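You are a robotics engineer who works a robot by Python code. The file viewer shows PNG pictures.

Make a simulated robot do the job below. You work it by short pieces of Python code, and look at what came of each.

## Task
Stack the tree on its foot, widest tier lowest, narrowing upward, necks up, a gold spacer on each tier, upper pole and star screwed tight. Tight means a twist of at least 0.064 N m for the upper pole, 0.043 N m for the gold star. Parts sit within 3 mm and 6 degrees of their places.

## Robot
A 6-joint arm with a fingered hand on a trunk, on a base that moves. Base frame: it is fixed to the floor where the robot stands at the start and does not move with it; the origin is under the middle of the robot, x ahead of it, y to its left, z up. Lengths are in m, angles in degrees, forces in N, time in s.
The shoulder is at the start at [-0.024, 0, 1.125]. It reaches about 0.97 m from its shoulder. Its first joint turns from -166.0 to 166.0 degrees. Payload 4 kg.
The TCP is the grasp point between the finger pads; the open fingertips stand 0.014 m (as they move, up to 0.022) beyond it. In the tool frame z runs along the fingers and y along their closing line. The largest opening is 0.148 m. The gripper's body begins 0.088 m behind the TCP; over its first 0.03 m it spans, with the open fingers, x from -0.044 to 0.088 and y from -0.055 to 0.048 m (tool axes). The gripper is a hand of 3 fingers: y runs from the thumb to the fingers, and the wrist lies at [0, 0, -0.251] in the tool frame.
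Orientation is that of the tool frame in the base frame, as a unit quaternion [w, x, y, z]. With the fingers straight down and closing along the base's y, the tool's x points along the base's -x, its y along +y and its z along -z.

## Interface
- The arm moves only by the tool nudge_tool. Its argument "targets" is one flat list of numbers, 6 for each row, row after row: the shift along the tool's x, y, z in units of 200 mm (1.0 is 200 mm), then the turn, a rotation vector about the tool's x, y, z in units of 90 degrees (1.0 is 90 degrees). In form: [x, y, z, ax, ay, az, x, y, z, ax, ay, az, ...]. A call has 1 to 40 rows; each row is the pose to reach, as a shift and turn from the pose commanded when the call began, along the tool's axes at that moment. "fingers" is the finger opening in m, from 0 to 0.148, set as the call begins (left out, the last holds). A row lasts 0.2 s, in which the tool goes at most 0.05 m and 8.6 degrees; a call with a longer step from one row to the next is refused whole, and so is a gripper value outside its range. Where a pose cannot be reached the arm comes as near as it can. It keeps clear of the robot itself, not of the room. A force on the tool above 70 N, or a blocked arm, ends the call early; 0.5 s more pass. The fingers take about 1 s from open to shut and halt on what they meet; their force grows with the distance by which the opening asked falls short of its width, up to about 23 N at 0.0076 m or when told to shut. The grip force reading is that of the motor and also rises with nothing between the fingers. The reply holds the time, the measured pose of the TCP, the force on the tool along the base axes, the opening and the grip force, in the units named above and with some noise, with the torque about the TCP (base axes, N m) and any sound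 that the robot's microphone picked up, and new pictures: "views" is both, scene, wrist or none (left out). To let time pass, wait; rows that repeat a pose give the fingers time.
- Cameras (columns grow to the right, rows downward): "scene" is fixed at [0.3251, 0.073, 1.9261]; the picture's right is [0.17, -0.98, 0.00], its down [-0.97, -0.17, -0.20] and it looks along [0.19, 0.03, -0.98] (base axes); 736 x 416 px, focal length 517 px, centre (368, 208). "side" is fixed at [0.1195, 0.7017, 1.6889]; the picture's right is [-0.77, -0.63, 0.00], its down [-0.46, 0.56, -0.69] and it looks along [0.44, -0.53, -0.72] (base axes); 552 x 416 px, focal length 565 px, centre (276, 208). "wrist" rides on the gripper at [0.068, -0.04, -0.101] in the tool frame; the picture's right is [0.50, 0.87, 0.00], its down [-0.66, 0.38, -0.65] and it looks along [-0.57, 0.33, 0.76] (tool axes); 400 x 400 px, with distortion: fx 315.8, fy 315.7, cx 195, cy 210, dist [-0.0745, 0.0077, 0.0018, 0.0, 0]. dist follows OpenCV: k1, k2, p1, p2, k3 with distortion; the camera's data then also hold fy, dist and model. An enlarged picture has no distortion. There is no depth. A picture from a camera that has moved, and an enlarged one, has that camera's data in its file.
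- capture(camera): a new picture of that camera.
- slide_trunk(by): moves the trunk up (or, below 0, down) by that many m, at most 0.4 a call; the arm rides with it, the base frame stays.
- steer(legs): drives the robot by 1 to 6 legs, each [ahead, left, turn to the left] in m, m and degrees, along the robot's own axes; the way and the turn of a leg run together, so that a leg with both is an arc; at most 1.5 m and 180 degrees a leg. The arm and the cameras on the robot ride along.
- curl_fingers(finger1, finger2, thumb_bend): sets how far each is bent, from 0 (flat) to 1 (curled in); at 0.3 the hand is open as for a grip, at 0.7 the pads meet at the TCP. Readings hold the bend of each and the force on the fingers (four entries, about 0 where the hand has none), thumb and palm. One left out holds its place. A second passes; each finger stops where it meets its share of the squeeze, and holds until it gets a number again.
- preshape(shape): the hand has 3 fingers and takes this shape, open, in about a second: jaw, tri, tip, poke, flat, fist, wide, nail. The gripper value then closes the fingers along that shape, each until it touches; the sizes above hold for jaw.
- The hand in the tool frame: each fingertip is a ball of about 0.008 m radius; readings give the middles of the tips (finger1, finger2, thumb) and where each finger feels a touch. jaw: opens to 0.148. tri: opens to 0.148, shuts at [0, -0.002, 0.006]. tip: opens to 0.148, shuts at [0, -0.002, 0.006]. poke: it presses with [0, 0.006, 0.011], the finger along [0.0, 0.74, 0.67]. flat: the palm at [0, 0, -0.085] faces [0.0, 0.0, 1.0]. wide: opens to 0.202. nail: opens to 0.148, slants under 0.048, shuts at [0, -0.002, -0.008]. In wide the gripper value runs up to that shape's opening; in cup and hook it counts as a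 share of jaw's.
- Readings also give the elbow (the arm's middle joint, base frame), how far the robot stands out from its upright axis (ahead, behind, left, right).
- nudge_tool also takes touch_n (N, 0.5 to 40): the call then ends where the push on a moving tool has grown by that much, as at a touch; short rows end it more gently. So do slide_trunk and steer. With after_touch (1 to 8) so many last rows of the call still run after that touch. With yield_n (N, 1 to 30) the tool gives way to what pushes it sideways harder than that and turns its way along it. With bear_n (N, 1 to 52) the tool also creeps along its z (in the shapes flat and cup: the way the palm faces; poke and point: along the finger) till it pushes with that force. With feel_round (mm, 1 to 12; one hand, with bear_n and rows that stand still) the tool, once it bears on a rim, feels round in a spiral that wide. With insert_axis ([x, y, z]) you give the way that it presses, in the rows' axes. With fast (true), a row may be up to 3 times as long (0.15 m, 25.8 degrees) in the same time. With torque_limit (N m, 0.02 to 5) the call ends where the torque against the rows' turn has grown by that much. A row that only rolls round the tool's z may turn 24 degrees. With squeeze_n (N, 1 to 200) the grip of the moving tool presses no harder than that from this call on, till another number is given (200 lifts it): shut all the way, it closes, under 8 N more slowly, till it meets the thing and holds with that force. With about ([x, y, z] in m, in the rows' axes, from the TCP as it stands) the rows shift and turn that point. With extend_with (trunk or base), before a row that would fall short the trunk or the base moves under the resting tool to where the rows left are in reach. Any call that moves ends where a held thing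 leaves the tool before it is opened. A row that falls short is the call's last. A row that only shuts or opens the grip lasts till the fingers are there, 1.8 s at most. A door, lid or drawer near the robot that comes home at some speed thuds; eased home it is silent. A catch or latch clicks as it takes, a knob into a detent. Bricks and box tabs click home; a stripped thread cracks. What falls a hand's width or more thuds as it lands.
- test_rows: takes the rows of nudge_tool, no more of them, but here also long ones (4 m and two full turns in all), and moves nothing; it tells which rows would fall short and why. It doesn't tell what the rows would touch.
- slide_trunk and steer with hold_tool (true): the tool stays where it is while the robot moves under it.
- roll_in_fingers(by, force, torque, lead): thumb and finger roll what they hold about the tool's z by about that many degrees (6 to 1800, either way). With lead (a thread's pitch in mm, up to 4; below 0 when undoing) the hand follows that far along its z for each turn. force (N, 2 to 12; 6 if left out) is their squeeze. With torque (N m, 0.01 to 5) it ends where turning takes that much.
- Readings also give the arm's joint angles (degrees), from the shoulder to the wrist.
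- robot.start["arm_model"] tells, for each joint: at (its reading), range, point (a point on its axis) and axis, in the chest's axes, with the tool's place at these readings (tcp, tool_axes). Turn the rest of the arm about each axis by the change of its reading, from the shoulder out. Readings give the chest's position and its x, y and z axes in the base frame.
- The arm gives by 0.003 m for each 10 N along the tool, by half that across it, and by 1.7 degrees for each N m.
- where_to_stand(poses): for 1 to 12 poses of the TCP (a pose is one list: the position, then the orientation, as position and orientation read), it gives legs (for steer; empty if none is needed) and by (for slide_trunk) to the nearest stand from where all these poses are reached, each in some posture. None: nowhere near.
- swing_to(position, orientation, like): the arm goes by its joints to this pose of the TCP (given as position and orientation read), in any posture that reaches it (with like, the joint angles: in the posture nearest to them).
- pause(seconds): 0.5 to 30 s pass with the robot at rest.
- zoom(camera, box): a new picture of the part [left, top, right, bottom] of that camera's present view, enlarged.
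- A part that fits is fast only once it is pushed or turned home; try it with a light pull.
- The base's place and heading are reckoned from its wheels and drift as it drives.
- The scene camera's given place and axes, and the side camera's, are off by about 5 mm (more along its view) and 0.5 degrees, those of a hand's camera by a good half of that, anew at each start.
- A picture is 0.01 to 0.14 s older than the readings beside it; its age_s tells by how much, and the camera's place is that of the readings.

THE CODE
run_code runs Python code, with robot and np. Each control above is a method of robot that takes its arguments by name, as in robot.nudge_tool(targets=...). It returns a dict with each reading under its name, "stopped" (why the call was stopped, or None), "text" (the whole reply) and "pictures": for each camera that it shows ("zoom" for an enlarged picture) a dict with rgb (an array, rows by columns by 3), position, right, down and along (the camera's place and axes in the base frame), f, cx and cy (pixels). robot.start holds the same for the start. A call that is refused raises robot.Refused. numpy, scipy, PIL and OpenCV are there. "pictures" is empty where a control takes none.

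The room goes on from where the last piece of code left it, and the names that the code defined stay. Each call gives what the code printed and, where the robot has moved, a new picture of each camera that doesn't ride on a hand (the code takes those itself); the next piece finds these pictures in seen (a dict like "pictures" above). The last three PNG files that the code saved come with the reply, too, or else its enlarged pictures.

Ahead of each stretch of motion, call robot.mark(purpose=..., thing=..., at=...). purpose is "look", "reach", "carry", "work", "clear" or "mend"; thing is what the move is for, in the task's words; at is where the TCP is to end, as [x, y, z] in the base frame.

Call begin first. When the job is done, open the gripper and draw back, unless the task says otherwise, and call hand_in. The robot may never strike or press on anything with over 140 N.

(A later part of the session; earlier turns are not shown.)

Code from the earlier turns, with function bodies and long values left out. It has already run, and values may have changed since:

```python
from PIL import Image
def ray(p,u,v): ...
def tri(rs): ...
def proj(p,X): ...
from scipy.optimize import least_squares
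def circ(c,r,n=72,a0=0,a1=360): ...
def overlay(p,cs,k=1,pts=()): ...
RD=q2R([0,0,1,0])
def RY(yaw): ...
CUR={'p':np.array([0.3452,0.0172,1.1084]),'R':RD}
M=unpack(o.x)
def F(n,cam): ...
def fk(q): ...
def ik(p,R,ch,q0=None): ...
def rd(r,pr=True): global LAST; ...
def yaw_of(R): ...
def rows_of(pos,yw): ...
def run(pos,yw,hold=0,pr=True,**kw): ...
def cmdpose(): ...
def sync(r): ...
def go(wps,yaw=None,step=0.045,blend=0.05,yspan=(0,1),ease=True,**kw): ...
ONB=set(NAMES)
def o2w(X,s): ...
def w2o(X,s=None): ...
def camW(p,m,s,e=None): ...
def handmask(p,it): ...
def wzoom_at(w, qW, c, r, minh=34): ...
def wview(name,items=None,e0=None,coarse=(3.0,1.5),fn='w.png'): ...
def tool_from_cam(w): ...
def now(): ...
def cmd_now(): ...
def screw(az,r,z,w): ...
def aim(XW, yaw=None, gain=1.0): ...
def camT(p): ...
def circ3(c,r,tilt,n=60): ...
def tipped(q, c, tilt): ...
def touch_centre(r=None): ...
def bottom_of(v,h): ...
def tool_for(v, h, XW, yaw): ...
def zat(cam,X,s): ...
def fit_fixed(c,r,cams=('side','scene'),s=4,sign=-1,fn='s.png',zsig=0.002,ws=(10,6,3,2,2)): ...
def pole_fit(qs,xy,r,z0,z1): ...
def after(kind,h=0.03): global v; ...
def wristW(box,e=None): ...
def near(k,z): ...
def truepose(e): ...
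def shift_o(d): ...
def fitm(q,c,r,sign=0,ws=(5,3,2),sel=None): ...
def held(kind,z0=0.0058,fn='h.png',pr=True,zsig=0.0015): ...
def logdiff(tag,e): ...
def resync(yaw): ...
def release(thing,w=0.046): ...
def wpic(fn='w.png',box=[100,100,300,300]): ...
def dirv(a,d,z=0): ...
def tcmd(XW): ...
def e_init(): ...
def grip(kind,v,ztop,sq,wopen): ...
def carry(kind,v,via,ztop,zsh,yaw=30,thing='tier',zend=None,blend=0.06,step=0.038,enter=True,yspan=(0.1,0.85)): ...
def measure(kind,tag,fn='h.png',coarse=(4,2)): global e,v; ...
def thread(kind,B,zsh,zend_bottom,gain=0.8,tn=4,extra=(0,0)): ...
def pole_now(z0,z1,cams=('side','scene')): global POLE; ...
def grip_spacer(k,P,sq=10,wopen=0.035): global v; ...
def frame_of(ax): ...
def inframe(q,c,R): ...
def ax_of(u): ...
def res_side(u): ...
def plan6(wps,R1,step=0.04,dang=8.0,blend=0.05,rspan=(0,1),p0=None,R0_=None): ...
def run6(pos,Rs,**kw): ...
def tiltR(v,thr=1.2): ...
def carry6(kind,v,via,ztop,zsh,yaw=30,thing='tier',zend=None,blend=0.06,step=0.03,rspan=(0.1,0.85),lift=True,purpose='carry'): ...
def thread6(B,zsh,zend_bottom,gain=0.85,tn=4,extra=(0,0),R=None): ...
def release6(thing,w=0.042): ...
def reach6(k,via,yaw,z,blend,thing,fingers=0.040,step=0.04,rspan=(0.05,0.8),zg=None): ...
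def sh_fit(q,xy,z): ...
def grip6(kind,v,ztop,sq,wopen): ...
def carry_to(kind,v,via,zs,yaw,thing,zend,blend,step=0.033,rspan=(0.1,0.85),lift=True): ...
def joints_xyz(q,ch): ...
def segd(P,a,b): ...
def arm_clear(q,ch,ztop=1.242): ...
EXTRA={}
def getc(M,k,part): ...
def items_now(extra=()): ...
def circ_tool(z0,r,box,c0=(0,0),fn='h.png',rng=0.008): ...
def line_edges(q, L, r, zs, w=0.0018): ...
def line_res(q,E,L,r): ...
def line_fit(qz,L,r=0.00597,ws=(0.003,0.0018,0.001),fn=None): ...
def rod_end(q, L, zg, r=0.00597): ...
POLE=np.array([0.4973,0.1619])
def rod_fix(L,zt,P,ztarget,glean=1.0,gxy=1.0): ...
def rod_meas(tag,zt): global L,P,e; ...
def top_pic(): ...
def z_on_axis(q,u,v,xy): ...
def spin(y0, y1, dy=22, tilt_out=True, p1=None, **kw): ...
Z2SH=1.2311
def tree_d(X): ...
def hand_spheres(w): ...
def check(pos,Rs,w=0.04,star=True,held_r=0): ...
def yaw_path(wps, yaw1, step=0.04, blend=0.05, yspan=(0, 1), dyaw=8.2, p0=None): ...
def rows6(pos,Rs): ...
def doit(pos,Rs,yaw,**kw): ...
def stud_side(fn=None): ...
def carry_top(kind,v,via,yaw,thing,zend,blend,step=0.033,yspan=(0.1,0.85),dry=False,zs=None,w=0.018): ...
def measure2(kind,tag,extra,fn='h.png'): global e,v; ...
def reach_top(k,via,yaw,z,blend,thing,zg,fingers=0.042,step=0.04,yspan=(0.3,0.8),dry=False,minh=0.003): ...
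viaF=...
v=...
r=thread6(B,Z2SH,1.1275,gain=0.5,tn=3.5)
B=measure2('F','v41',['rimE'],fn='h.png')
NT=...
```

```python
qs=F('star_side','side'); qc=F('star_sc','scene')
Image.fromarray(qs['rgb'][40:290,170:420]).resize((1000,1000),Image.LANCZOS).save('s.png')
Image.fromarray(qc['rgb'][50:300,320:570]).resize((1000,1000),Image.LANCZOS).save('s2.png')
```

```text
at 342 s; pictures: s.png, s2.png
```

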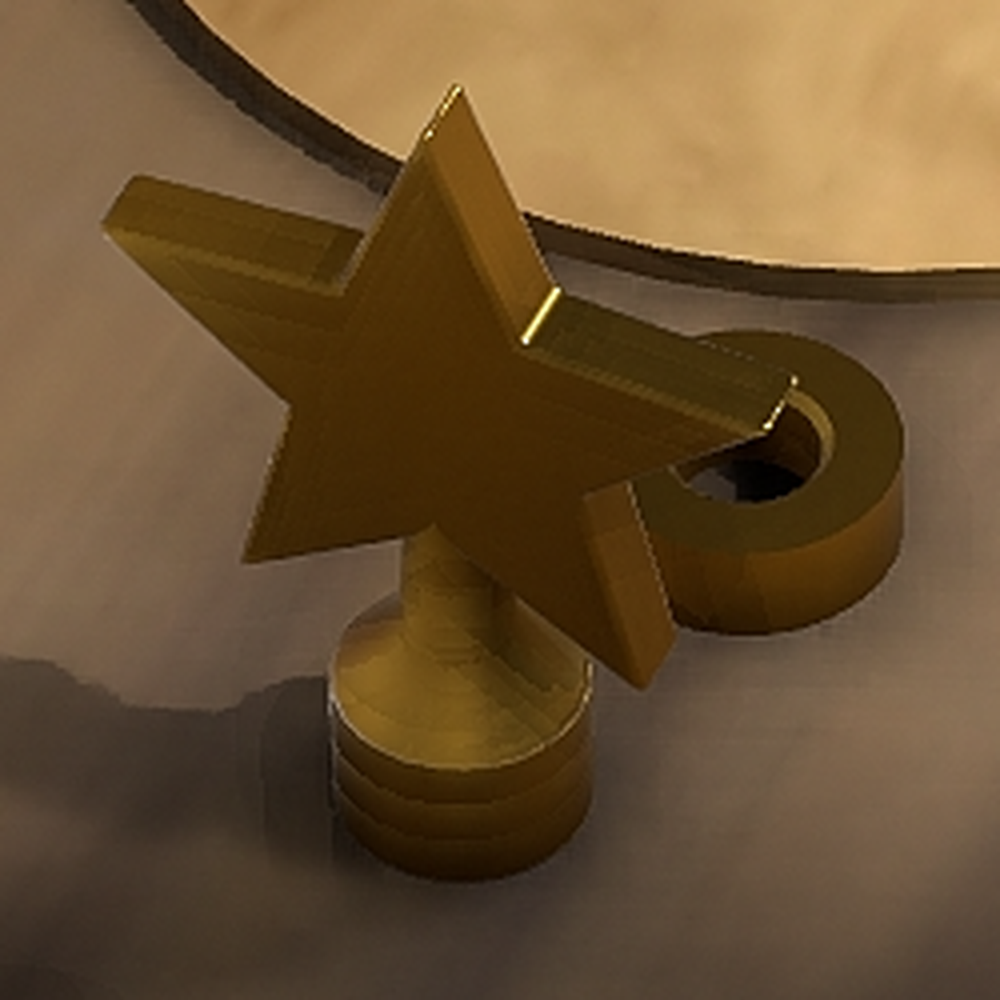

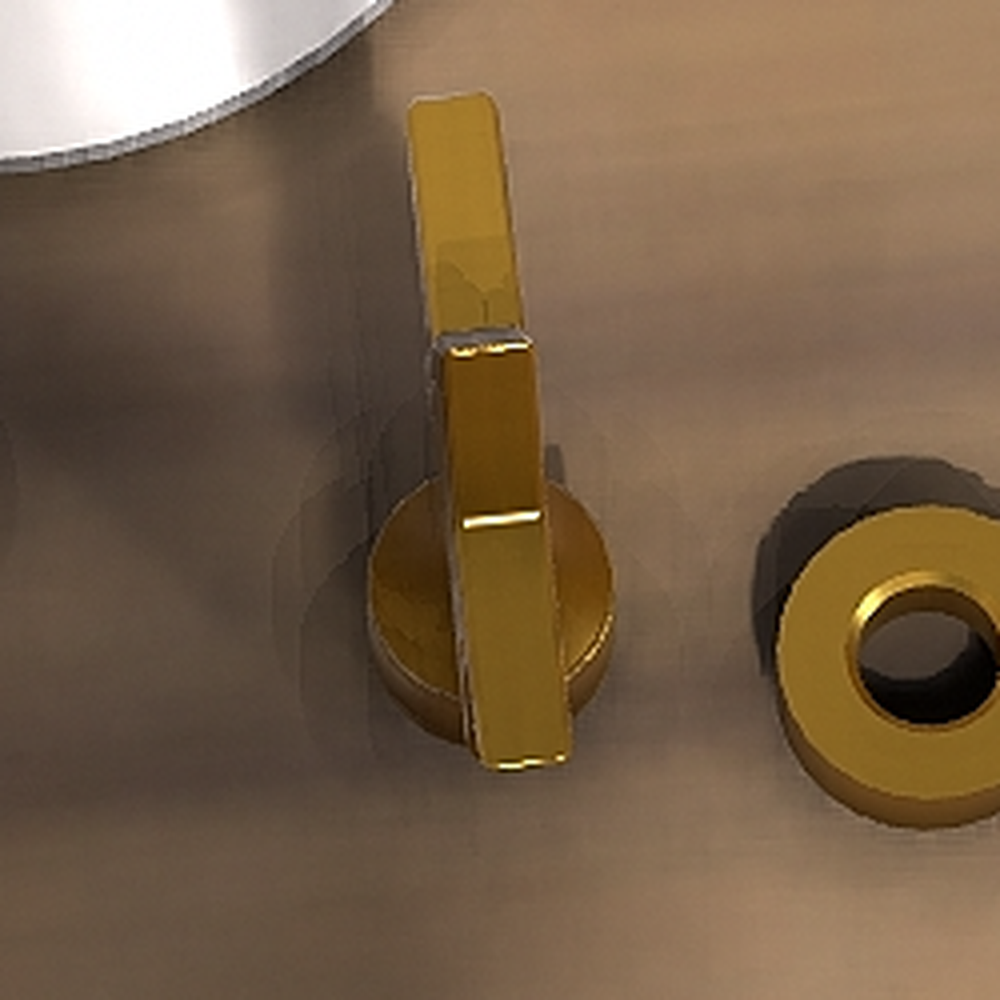

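```python
def star_pts(u):
    # u: x,y,z centre, azimuth, R, r, half thickness ; returns vertices[face][k], k=0 top, going toward +direction
    d=np.array([np.cos(u[3]),np.sin(u[3]),0]); n=np.array([-d[1],d[0],0]); out=[]
    for sg in(1,-1):
        out.append([u[:3]+sg*u[6]*n+(u[4] if k%2==0 else u[5])*(np.sin(k*np.pi/5)*d+np.cos(k*np.pi/5)*np.array([0,0,1])) for k in range(10)])
    return np.array(out)
so=[((0,0),(428,140)),((1,0),(461,85)),((0,1),(342,293)),((0,2),(102,228)),((1,2),(134,176)),((0,3),(291,403)),((0,4),(243,563)),((0,5),(435,525)),((0,6),(642,690)),((1,6),(677,630)),((0,7),(584,494)),((0,8),(766,434)),((1,8),(798,378)),((0,9),(523,346)),((1,9),(558,287))]
co=[((0,2),(408,102)),((1,2),(493,92)),((0,0),(444,352)),((1,0),(533,344)),((0,8),(482,770)),((1,8),(570,761)),((0,9),(458,526)),((1,9),(544,516))]
def f(u):
    V=star_pts(u); return np.concatenate([proj(qs,V[i])[0]-(np.array(p)/4+[170,40]) for i,p in so]+[proj(qc,V[i])[0]-(np.array(p)/4+[320,50]) for i,p in co])
o=least_squares(f,[.644,.128,.912,.28,.03,.013,.0035],x_scale=[1e-3]*3+[.02]+[1e-3]*3); SU=o.x; print(SU,np.degrees(SU[3]),np.abs(o.fun).max())
print('base top',tri([ray(qs,170+461/4,40+684/4),ray(qc,320+490/4,50+591/4)]), 'radius',(592-329)/4/2/qs['f']*((SU[:3]-[0,0,.04]-qs['position'])@qs['along']))
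V=star_pts(SU); pts=[]
for fc in V:
    for k in range(10):
        for u_ in np.linspace(0,1,8): 
            for s_ in(1,.6,.3): pts.append(SU[:3]+(fc.mean(0)-SU[:3])+s_*((fc[k]*(1-u_)+fc[(k+1)%10]*u_)-fc.mean(0)))
STARP=np.vstack([pts,circ(np.r_[SU[:2],0.875],0.0105,24),circ(np.r_[SU[:2],0.865],0.0105,24),circ(np.r_[SU[:2],0.89],0.005,12)])
for y in range(-10,40,4):
    S=hand_spheres(0.036); best=[]
    for z in np.arange(0.877,0.97,0.005):
        X=np.r_[M['xy']['s5'],z]+RY(y).apply(S[:,:3]); best.append(((np.linalg.norm(X[:,None]-STARP[None],axis=2).min(1)-S[:,3]).min(),(tree_d(X)-S[:,3]).min()))
    print(y,np.round(np.min(best,0)*1000,1))
```

```text
[0.6444 0.1275 0.9096 0.2846 0.0311 0.0137 0.0035] 16.305864500354566 1.312014066186066
base top (array([0.6444, 0.1275, 0.8742]), [np.float64(4.266844280980252e-05), np.float64(4.266844280979527e-05)]) radius 0.011013063065817008
-10 [-8.7 27.5]
-6 [-6.2 26.5]
-2 [-3.5 25.8]
2 [-0.7 25.4]
6 [ 2.1 25.4]
10 [ 3.2 25.8]
14 [-0.4 26.6]
18 [-4.  27.7]
22 [-7.5 29.1]
26 [-10.5  30.8]
30 [-11.8  32.9]
34 [-11.2  35.2]
38 [-11.3  37.7]
at 342 s; pictures: none, as the robot has not moved
```

```python
via5=lambda p0,T:[p0+[0,0,0.026],p0+dirv(-60,0.115,0.026),[T[0],T[1],1.09]]
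r=reach_top('s5',via5,9.5,0.955,[0.012,0.04,0.07],'gold spacer',0.877,fingers=0.046,step=0.036,yspan=(0.45,0.9))
e=wview('v42',items=items_now(),e0=e_init(),coarse=(5,2)); P,Rw=logdiff('s5',e); print(P,M['xy']['s5'],(Rw*RD.inv()).as_euler('zyx',degrees=True))
q=wristW([0,0,400,400],e); Image.fromarray(overlay(q,[getc(M,'s5','top')],2,proj(q,star_pts(SU).reshape(-1,3)))).save('w.png')
```

```text
arm [135 146 150 158 166 160 147 135 121 107  93  83  75  70] 
hand [11 10 13 33 50 66 60 56 53 52 49 42 41 36] 
star 22.0 q7 [-97. -92.]
rows 14
t 345.2 p [0.6443 0.0901 0.9559] yaw/tilt [9.4  0.24 0.1 ] cmd [0.6428 0.0895 0.9555] F [0.1, 0.4, -0.6] T [0.0, 0.01, 0.01] w 0.047 gf 0.1  
v42 e mm [ 0.4206  0.3119 -1.2443] deg [0.0005 0.1539 0.1401] ['s5t34', 's7t48']
s5 true-cmd mm [0.68 0.68 0.12] now-cmd [0.65 0.23 1.53] read-cmd [1.49 0.57 0.4 ] chest [0.1255, 0.0133, 1.1681]
[0.6473 0.0895 0.9556] [0.6464 0.0884] [9.1433 0.2405 0.1425]
at 345 s; pictures: scene, side, w.png
```

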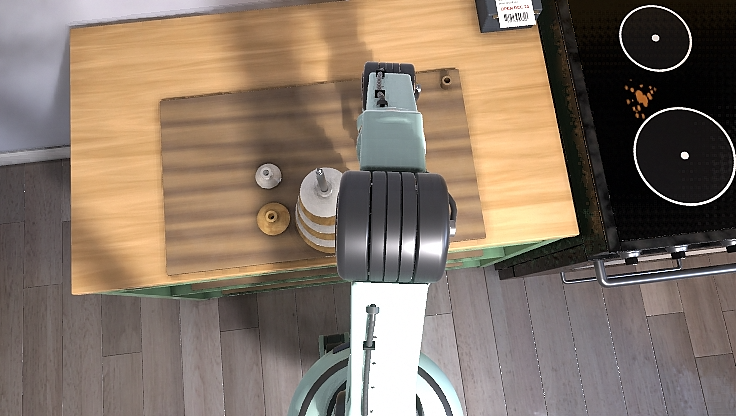

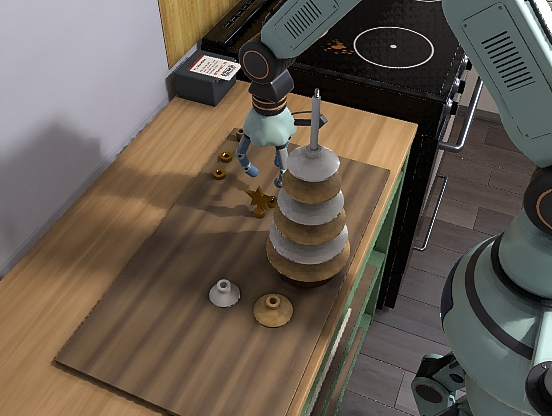

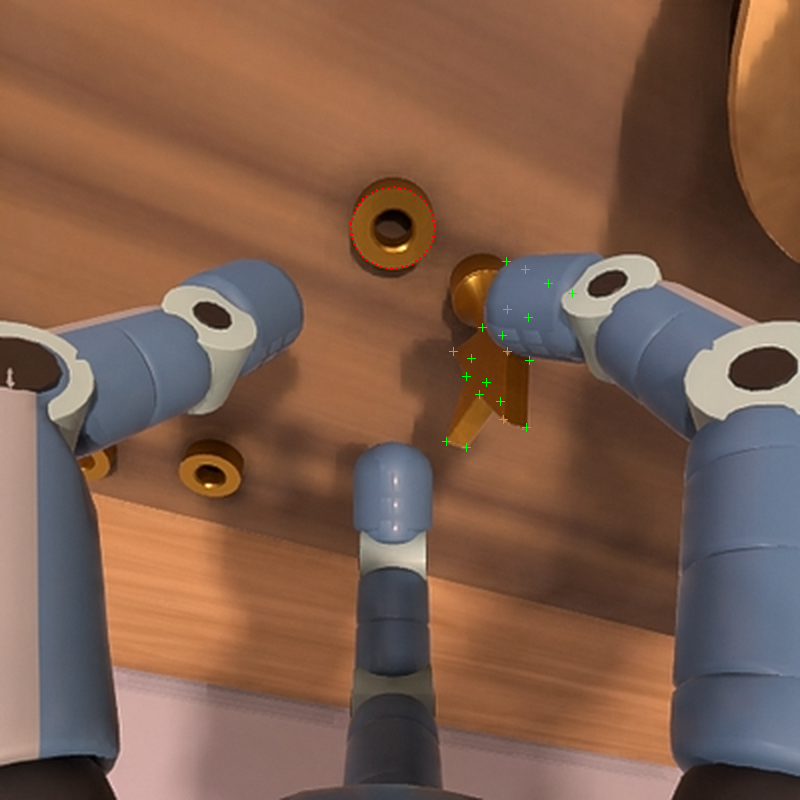

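```python
import inspect
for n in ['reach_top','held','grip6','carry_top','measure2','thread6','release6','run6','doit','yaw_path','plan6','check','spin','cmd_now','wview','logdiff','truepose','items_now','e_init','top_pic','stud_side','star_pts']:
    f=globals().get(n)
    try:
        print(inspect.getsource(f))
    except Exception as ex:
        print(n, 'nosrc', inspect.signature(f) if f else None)
print(CUR, NT, ONB, EXTRA.keys())
```

```text
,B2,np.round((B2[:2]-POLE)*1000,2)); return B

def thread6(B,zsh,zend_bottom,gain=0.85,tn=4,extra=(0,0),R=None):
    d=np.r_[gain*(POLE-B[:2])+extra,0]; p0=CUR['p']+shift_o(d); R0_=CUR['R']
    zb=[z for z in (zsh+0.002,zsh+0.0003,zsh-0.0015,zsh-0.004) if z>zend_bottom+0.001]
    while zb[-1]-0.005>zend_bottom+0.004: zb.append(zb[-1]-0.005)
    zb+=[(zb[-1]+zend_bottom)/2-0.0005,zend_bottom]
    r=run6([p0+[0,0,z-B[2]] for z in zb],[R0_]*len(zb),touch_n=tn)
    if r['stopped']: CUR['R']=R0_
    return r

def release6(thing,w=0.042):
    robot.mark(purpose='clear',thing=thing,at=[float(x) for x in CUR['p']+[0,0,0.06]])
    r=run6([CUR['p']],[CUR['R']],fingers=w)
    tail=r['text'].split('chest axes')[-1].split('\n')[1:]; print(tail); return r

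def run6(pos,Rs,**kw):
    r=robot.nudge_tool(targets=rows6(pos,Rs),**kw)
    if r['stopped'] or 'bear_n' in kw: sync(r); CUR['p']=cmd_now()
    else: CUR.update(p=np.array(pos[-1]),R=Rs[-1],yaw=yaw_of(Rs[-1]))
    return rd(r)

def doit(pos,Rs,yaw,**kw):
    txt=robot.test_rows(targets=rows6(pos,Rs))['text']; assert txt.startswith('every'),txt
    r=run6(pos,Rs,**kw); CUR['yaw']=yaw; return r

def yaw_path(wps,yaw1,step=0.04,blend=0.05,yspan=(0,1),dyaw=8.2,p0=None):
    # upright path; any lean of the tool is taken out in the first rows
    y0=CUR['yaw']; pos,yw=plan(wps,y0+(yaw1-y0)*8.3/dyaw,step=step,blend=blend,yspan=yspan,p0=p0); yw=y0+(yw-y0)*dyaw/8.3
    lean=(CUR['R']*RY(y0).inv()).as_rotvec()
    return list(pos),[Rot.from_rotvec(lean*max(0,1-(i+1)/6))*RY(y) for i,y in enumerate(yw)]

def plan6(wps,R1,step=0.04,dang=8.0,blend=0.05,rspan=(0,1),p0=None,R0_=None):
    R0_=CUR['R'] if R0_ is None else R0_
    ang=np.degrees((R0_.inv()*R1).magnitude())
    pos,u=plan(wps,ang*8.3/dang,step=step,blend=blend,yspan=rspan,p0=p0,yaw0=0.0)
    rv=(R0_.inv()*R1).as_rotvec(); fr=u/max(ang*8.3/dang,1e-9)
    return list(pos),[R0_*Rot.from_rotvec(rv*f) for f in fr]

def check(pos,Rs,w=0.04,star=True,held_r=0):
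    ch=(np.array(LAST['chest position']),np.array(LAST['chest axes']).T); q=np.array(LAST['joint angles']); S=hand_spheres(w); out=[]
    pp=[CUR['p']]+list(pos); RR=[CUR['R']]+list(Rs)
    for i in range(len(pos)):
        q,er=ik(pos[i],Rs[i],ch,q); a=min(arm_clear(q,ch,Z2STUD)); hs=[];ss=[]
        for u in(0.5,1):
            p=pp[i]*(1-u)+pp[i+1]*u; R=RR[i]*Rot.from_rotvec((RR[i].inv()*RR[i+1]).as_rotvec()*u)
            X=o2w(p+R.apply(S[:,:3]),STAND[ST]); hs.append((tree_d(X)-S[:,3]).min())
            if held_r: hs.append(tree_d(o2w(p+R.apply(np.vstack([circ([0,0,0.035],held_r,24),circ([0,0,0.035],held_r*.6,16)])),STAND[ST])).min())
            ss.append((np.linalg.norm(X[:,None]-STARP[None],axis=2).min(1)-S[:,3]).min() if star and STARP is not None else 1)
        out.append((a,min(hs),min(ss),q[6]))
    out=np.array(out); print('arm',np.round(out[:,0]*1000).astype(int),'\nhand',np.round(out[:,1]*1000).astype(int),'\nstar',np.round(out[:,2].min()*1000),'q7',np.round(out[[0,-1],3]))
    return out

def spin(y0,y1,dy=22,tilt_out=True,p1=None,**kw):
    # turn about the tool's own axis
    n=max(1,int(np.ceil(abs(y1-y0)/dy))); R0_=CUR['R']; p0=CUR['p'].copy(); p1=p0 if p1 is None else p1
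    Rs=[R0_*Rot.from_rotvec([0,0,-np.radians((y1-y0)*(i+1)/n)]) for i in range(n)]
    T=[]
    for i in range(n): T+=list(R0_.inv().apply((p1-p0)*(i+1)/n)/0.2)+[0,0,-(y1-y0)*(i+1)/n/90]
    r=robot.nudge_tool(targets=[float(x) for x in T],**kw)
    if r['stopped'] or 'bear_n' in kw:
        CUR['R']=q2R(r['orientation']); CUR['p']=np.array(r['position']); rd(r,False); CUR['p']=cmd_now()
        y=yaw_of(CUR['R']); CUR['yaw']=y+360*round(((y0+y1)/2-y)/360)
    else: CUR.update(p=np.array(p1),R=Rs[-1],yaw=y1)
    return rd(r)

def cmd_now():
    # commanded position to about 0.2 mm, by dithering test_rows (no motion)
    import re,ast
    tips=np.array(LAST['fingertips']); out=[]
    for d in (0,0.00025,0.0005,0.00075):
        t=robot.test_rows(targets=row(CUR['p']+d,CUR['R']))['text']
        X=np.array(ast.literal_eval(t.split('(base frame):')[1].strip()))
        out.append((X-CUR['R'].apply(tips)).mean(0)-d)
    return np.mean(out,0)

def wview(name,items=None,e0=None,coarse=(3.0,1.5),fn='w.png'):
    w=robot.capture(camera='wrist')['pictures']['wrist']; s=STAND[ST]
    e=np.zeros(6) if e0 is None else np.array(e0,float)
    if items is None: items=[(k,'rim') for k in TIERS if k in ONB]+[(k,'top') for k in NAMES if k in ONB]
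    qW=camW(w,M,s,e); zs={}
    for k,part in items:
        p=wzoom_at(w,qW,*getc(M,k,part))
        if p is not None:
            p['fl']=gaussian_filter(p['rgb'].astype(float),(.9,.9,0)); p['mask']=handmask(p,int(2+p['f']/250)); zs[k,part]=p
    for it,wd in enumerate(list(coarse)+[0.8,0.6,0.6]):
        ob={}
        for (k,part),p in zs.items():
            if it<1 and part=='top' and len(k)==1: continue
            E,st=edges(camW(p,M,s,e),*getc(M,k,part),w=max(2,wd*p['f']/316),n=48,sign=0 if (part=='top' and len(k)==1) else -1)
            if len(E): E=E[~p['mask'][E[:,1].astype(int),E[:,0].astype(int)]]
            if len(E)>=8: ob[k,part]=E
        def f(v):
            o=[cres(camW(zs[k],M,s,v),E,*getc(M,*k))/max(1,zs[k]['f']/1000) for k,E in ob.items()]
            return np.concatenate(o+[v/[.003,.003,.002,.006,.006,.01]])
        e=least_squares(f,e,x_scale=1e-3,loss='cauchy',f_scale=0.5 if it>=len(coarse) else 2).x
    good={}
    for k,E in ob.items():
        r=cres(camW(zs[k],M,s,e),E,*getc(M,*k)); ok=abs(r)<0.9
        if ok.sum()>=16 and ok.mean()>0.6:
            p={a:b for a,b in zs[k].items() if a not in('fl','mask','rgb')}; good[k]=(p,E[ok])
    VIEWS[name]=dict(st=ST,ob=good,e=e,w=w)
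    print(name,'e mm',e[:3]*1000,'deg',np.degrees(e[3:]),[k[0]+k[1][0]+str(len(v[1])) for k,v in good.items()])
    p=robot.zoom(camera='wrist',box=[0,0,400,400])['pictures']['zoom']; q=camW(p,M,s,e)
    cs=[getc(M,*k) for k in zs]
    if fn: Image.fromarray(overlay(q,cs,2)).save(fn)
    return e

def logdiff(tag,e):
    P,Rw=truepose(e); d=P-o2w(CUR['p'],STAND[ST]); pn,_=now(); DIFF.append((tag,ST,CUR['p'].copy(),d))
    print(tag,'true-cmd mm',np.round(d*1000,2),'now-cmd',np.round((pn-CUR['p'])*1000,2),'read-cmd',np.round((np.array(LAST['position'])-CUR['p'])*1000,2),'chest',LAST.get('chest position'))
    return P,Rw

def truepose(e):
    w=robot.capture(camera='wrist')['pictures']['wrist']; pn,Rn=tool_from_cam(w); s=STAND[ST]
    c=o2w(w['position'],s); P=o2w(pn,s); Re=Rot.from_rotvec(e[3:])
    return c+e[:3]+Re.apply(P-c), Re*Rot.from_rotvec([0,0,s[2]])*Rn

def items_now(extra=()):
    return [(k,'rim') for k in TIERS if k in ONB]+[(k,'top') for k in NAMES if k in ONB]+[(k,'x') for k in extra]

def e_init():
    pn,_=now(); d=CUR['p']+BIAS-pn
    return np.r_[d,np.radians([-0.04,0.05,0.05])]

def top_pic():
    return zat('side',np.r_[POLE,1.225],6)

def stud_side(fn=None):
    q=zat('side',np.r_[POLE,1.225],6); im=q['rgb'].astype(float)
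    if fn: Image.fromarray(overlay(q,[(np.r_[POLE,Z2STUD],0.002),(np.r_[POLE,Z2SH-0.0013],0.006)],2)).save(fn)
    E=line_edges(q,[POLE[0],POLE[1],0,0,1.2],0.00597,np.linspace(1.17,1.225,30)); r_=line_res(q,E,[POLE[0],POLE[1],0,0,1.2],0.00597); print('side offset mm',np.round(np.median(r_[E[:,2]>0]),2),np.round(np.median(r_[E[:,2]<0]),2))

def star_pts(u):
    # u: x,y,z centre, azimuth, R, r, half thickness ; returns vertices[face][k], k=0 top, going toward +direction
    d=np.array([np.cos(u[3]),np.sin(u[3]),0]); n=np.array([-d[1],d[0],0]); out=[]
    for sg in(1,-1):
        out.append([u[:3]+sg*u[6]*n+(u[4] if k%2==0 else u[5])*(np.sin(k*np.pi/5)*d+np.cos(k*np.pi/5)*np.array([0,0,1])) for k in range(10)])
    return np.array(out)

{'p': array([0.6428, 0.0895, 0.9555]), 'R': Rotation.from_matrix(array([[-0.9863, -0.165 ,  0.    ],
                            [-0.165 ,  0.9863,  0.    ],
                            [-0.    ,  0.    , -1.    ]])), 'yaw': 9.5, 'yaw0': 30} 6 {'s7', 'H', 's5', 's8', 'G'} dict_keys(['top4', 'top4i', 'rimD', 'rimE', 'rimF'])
at 345 s; pictures: none, as the robot has not moved
```

```python
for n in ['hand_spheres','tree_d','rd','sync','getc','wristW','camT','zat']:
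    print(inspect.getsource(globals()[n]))
e=wview('s5b',items=items_now(),e0=e_init()); P,Rw=logdiff('s5b',e); print(P, M['s5'])
```

```text
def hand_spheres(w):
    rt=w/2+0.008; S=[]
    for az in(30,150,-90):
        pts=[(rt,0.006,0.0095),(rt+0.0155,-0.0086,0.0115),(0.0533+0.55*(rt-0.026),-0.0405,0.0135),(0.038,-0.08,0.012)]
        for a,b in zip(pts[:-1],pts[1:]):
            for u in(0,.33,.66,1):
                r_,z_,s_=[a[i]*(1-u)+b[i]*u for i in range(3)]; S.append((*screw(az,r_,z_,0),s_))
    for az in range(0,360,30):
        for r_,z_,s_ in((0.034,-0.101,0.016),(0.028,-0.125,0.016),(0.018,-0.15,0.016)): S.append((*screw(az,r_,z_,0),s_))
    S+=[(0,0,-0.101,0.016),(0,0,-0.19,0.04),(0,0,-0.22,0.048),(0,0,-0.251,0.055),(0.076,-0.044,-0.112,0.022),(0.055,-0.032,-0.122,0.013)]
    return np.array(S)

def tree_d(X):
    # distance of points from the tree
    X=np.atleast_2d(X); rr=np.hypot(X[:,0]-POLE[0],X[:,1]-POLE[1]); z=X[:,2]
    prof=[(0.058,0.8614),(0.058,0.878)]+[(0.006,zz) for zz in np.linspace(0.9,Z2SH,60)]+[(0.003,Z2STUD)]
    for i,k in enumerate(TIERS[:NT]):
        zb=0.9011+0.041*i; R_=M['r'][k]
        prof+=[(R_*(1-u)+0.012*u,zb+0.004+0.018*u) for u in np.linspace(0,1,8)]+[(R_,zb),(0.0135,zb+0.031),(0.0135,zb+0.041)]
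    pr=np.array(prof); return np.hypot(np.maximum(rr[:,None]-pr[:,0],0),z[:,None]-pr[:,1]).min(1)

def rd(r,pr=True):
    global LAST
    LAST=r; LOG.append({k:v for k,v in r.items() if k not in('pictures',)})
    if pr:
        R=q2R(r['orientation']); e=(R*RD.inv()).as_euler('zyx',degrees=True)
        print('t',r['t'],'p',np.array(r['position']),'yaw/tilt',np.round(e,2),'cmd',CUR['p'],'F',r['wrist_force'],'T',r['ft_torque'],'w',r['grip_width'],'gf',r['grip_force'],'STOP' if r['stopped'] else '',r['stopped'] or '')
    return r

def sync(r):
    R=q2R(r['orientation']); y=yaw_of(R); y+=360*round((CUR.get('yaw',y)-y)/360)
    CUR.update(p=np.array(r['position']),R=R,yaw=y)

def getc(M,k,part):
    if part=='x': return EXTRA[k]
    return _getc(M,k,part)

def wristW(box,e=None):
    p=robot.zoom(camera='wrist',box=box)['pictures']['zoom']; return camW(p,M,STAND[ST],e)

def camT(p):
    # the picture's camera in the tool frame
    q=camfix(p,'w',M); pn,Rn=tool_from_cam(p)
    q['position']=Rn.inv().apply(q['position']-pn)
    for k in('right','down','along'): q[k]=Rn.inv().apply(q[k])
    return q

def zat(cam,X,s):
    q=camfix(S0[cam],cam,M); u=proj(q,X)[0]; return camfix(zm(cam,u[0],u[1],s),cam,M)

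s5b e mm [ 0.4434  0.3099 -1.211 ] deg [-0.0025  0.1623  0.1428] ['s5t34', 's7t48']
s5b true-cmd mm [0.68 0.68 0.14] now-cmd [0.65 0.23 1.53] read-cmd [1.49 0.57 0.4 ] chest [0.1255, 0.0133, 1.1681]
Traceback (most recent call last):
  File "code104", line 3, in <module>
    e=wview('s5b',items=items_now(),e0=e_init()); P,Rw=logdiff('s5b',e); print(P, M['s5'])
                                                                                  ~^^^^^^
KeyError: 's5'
at 345 s; pictures: w.png
```

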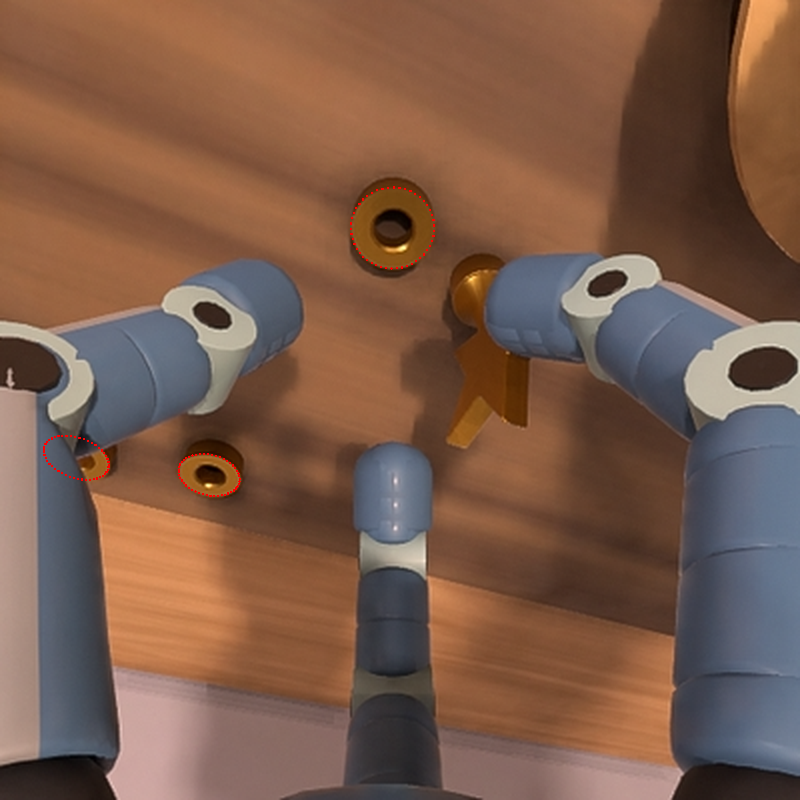

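```python
print(P, M['xy']['s5'])
T=tcmd(np.r_[M['xy']['s5'],0.886]); print(T, CUR['p'])
T2=CUR['p']+shift_o(np.r_[M['xy']['s5']-P[:2],0]); T2[2]=T[2]; print(T2)
for w in (0.046,0.04,0.036,0.027):
    pos=[T2+[0,0,z] for z in (0.052,0.034,0.018,0.007,0,-0.009)]
    o=check(pos,[CUR['R']]*len(pos),w=w); print(w,np.round(o[:,2]*1000,1))
```

```text
[0.6474 0.0895 0.9556] [0.6464 0.0884]
[0.6428 0.0895 0.8865] [0.6428 0.0895 0.9555]
[0.6418 0.0884 0.8865]
arm [66 62 58 57 56 54] 
hand [35 30 28 28 26 23] 
star 4.0 q7 [-92. -92.]
0.046 [12.1  5.9  5.4  4.8  4.4  4.6]
arm [66 62 58 57 56 54] 
hand [36 32 29 29 28 25] 
star 4.0 q7 [-92. -92.]
0.04 [13.1  6.   5.5  4.6  4.2  4.1]
arm [66 62 58 57 56 54] 
hand [38 33 30 31 29 26] 
star 4.0 q7 [-92. -92.]
0.036 [14.   5.9  5.3  4.6  4.2  3.8]
arm [66 62 58 57 56 54] 
hand [40 35 33 33 32 28] 
star 4.0 q7 [-92. -92.]
0.027 [16.1  6.7  4.6  4.6  4.6  3.6]
at 345 s; pictures: none, as the robot has not moved
```

```python
T3=(T+T2)/2
pos=[T3+[0,0,z] for z in (0.052,0.036,0.022,0.011,0.004,0)]
r=run6(pos,[CUR['R']]*len(pos),fingers=0.038)
v=held('s5',z0=0.0145,zsig=0.003)
p=robot.zoom(camera='wrist',box=[0,0,400,400])['pictures']['zoom']; Image.fromarray(p['rgb']).resize((800,800)).save('w.png')
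print({k:r[k] for k in('finger forces','touch') if k in r})
```

```text
t 346.6 p [0.6421 0.0888 0.8868] yaw/tilt [9.4  0.12 0.1 ] cmd [0.6423 0.089  0.8865] F [0.2, -0.2, 0.9] T [-0.02, 0.02, -0.04] w 0.0378 gf 0.1  
held s5 top mm [-0.695   0.6718 14.2858] tilt [ 0.2106 -0.0983] inl 0.99 [87, 74, 20]
{'finger forces': [0.1, 0.0, 0.0, 0.0, 0.0, 0.1]}
at 347 s; pictures: scene, side, h.png, w.png
```

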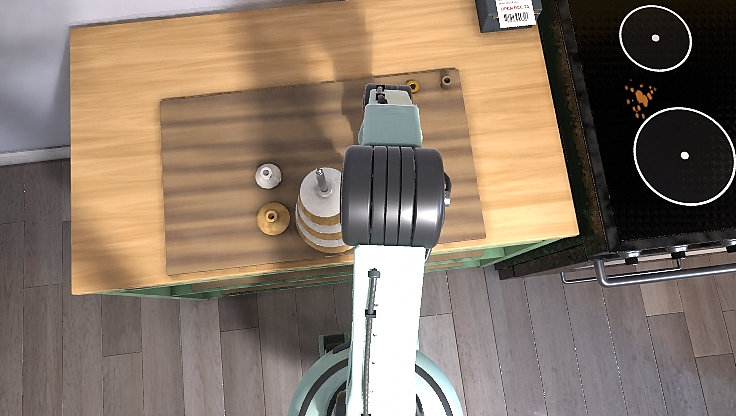

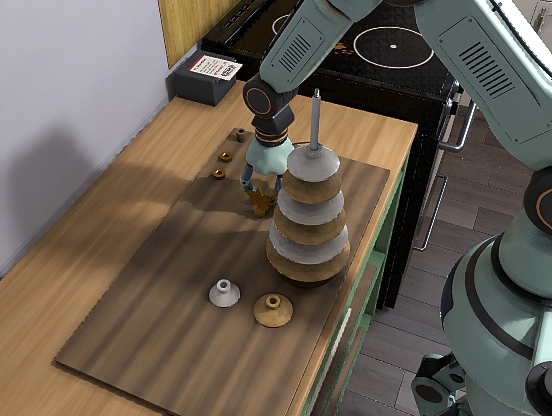

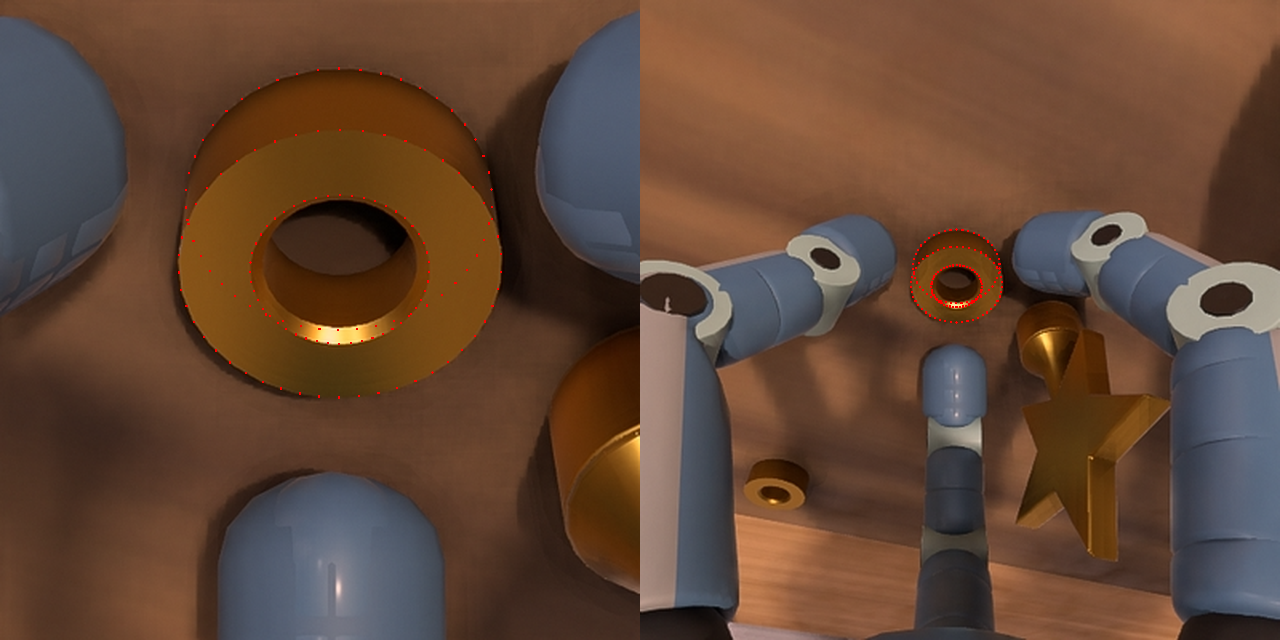

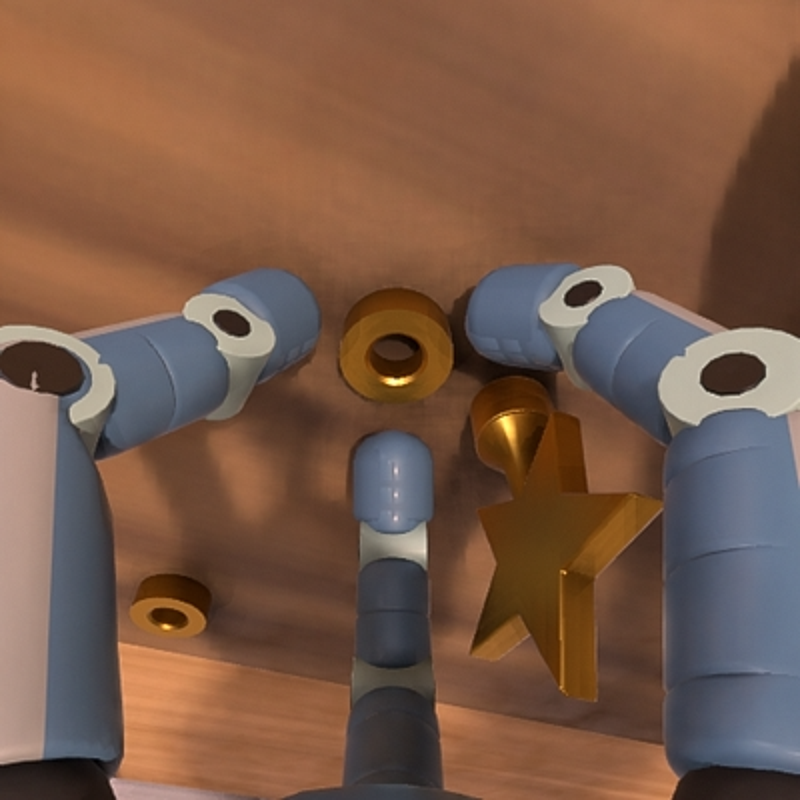

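```python
v=grip6('s5',v,0.0048,10,0.034)
p=robot.zoom(camera='wrist',box=[0,0,400,400])['pictures']['zoom']; Image.fromarray(p['rgb']).resize((800,800)).save('w.png')
via=lambda p0,T:[p0+[0,0,0.16], np.r_[T[:2]+dirv(-30,0.10)[:2],T[2]+0.005], T+[0,0,0.014]]
o=carry_top('s5',v,via,30,'gold spacer',1.162,[0.06,0.06,0.014],yspan=(0.3,0.85),dry=True,w=0.027); print(np.round(o[:,2]*1000,1))
```

```text
t 347.5 p [0.6423 0.0879 0.8783] yaw/tilt [9.4  0.12 0.1 ] cmd [0.6429 0.0898 0.8775] F [0.5, 0.1, 0.1] T [-0.02, 0.0, 0.0] w 0.032 gf 0.0  
held s5 top mm [-0.2185 -0.9632  5.9581] tilt [ 0.147  -0.1109] inl 0.99 [80, 72, 20]
t 348.6 p [0.6433 0.0894 0.8768] yaw/tilt [9.4  0.02 0.23] cmd [0.6432 0.0891 0.8764] F [1.1, 0.6, 2.9] T [0.03, -0.05, 0.02] w 0.0208 gf 9.8  
{'finger forces': [8.6, 10.3, 0.1, 0.0, 8.0, 0.1], 'fingertips': [[0.0153, 0.0078, 0.0062], [-0.0175, 0.0099, 0.0059], [0.0, -0.0177, 0.0061]], 'touch': [[0.0104, 0.0062, 0.0056], [-0.0136, 0.0074, 0.0073], [-0.0022, -0.0119, 0.0056]], 'mean force': [1.26, 0.98, 3.11]}
held s5 top mm [-1.2806  0.9122  5.1302] tilt [0.1795 1.1763] inl 1.0 [49, 70, 18]
arm [ 55  56  58  62  67  74  83  94 106 119 135 153 174 196 218 234 242 242 242 241 229] 
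hand [29 31 34 34 40 41 48 50 51 51 53 59 62 58 57 54 45 29  9  4  2] 
star 3.0 q7 [-92. -97.]
rows 26
[  4.    4.3   3.3   3.4  11.2  20.1  34.   57.3  84.4 113.7 144.3 175.8 207.7 239.5 270.3 298.1 319.9 333.9 342.  348.2 341.8]
at 349 s; pictures: scene, side, h.png, w.png
```

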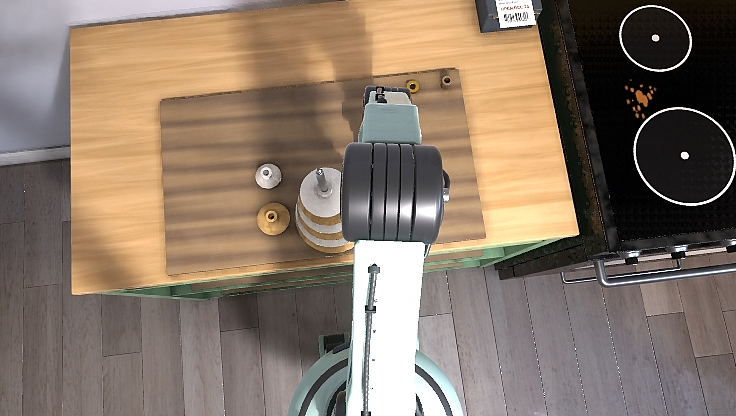

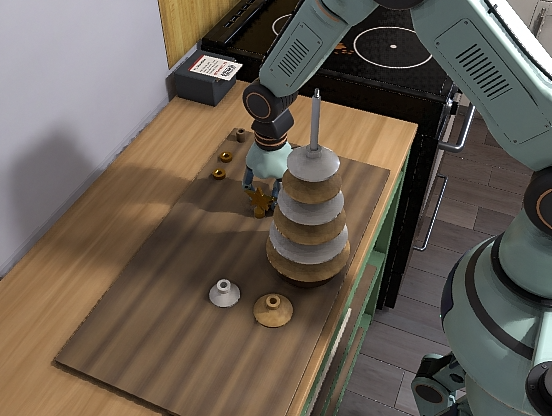

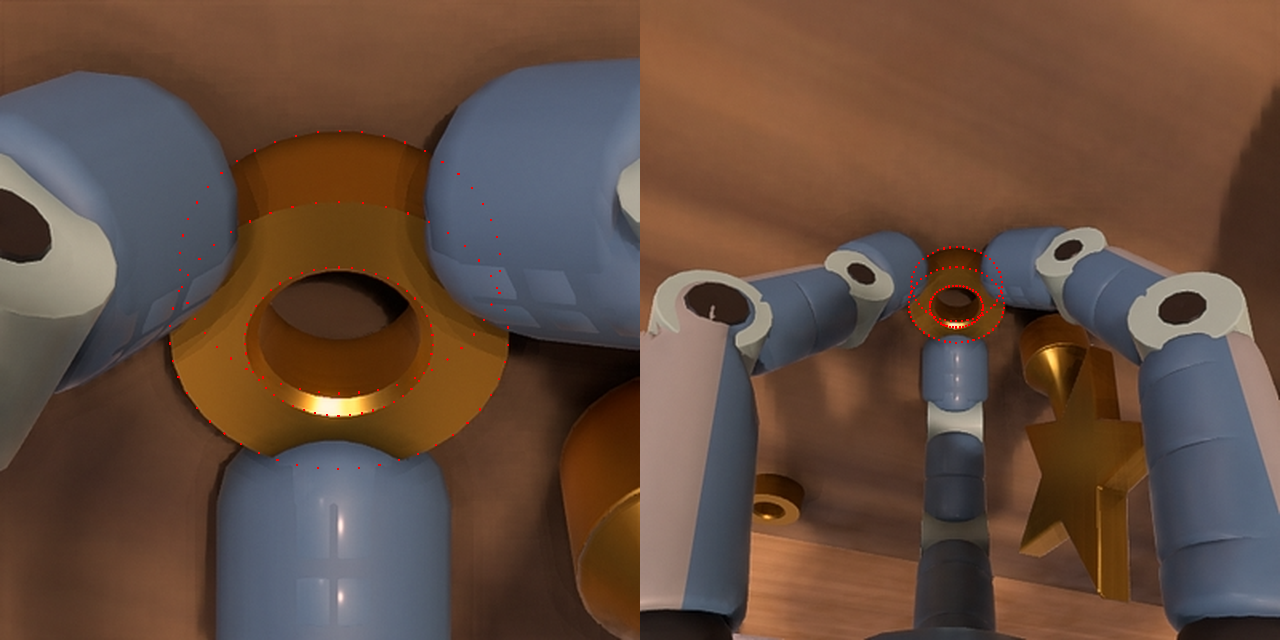

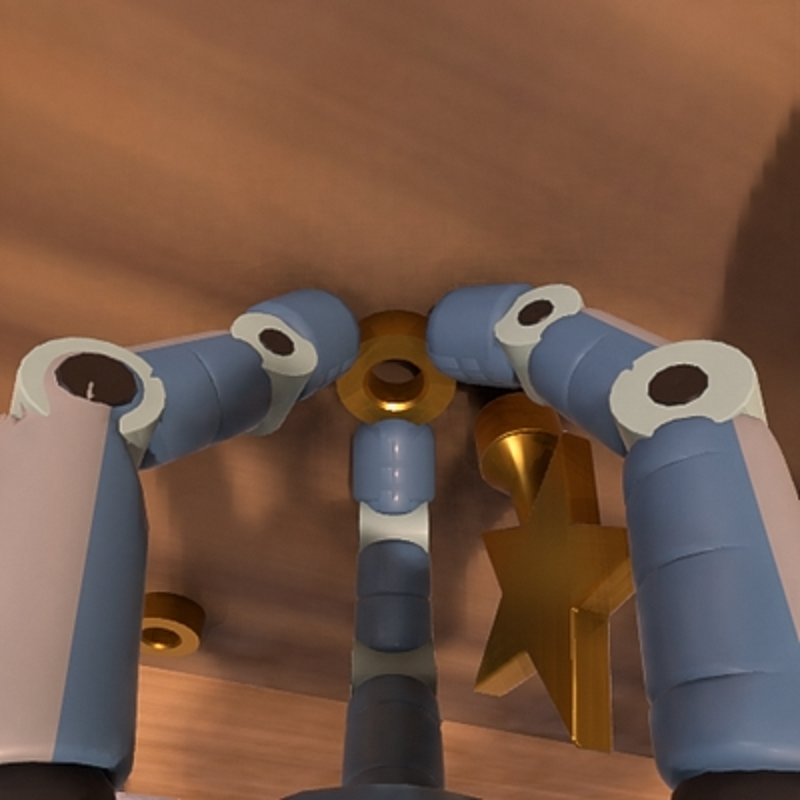

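```python
via=lambda p0,T:[p0+[0.001,-0.014,0.16], np.r_[T[:2]+dirv(-30,0.10)[:2],T[2]+0.008], T+[0,0,0.014]]
o=carry_top('s5',v,via,30,'gold spacer',1.162,[0.06,0.06,0.014],yspan=(0.3,0.85),dry=True,w=0.021); print(np.round(o[:,2]*1000,1), o[:,1].min())
if o[:,1].min()>0.002:
    r=carry_top('s5',v,via,30,'gold spacer',1.162,[0.06,0.06,0.014],yspan=(0.3,0.85),w=0.021)
    B=measure2('s5','s5t',['rimF'])
    Image.fromarray(top_pic()['rgb']).save('t.png')
```

```text
arm [ 55  56  59  63  69  76  86  97 108 120 133 148 165 185 206 226 239 244 243 242 241 229] 
hand [31 33 36 37 42 46 53 55 60 61 59 64 71 64 62 62 56 46 26  8  4  2] 
star 3.0 q7 [-92. -97.]
rows 27
[  3.8   3.4   3.9   5.9  13.9  24.3  35.6  55.8  80.1 106.7 134.5 163.5 193.3 223.5 253.4 282.  307.  325.7 337.2 344.1 349.3 342.4] 0.002289769218677532
arm [ 55  56  59  63  69  76  86  97 108 120 133 148 165 185 206 226 239 244 243 242 241 229] 
hand [31 33 36 37 42 46 53 55 60 61 59 64 71 64 62 62 56 46 26  8  4  2] 
star 3.0 q7 [-92. -97.]
rows 27
t 354.4 p [0.4934 0.1615 1.2492] yaw/tilt [30.02 -0.14 -0.08] cmd [0.4937 0.1603 1.2495] F [0.1, 0.3, 0.1] T [-0.02, -0.02, 0.01] w 0.0216 gf 10.2  
held s5 top mm [-1.4987  1.2041  4.9756] tilt [1.1989 0.8678] inl 1.0 [44, 74, 18]
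s5t e mm [-1.4365  0.5911 -0.4792] deg [-0.0847 -0.0372  0.0524] ['Gr27', 'Hr17', 'Gt30', 's7t48', 'rimFx43']
s5t true-cmd mm [-1.53  0.94  0.21] now-cmd [-0.1   0.46  0.76] read-cmd [-0.26  1.16 -0.33] chest [0.1253, 0.0132, 1.1681]
bottom [0.4972 0.163  1.2348] err mm [-0.1   1.12]
by command [0.4975 0.1621 1.2343] [0.17 0.24]
at 354 s; pictures: scene, side, h.png, t.png
```

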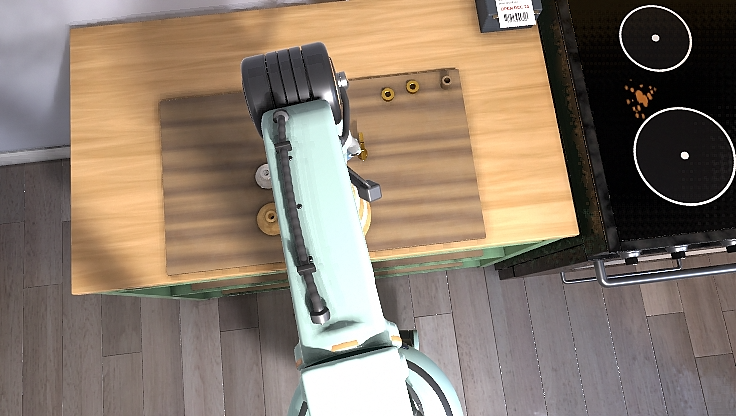

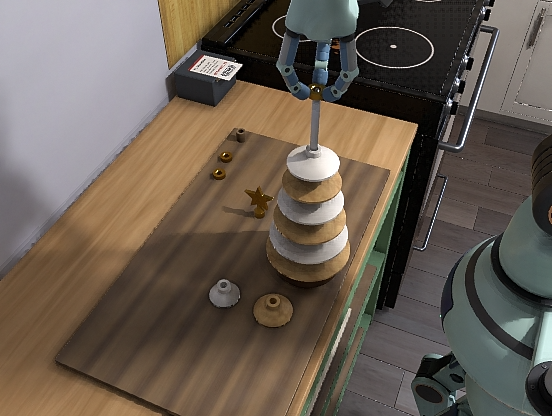

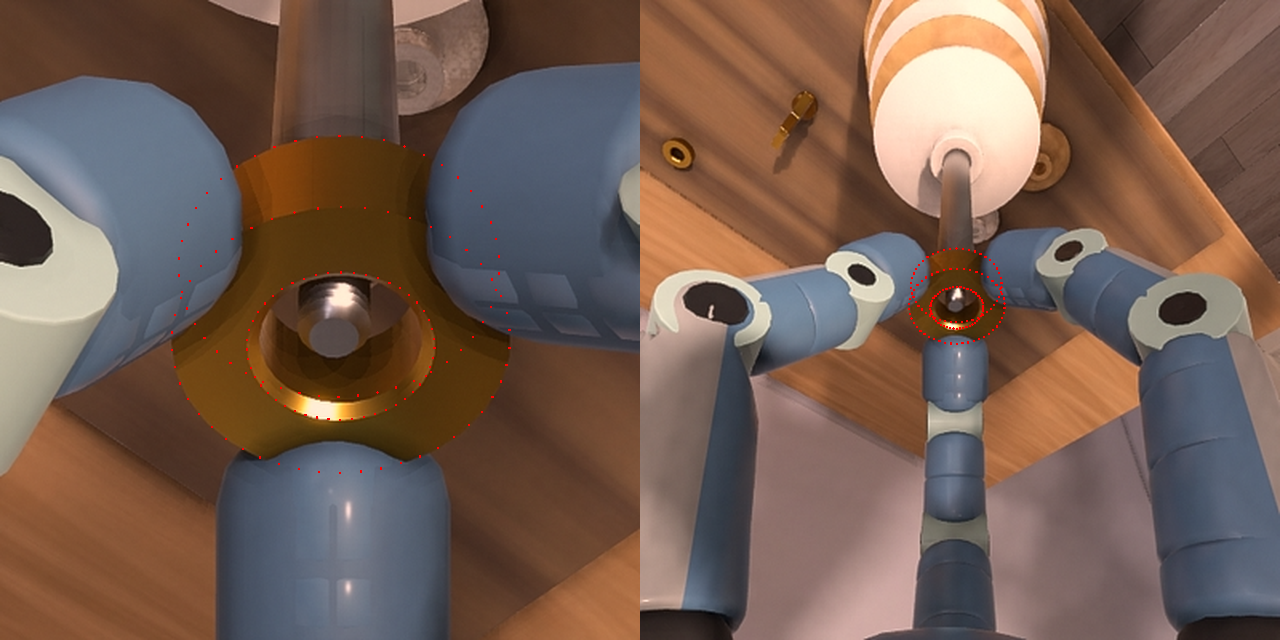

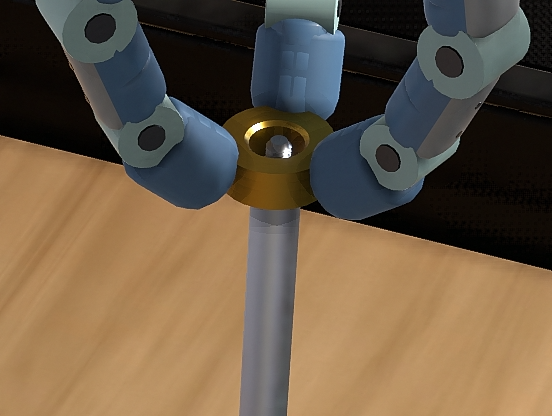

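```python
r=thread6(B,Z2SH,1.1473,gain=0.7,tn=3.5); CUR['yaw']=30
print(r['stopped'])
Image.fromarray(zat('side',np.r_[POLE,1.15],6)['rgb']).save('t.png')
```

```text
t 358.9 p [0.4921 0.1612 1.1616] yaw/tilt [30.02 -0.14 -0.08] cmd [0.4937 0.1596 1.1621] F [-1.0, 0.6, -0.3] T [-0.04, 0.0, 0.01] w 0.0217 gf 9.3  
None
at 359 s; pictures: scene, side, t.png
```

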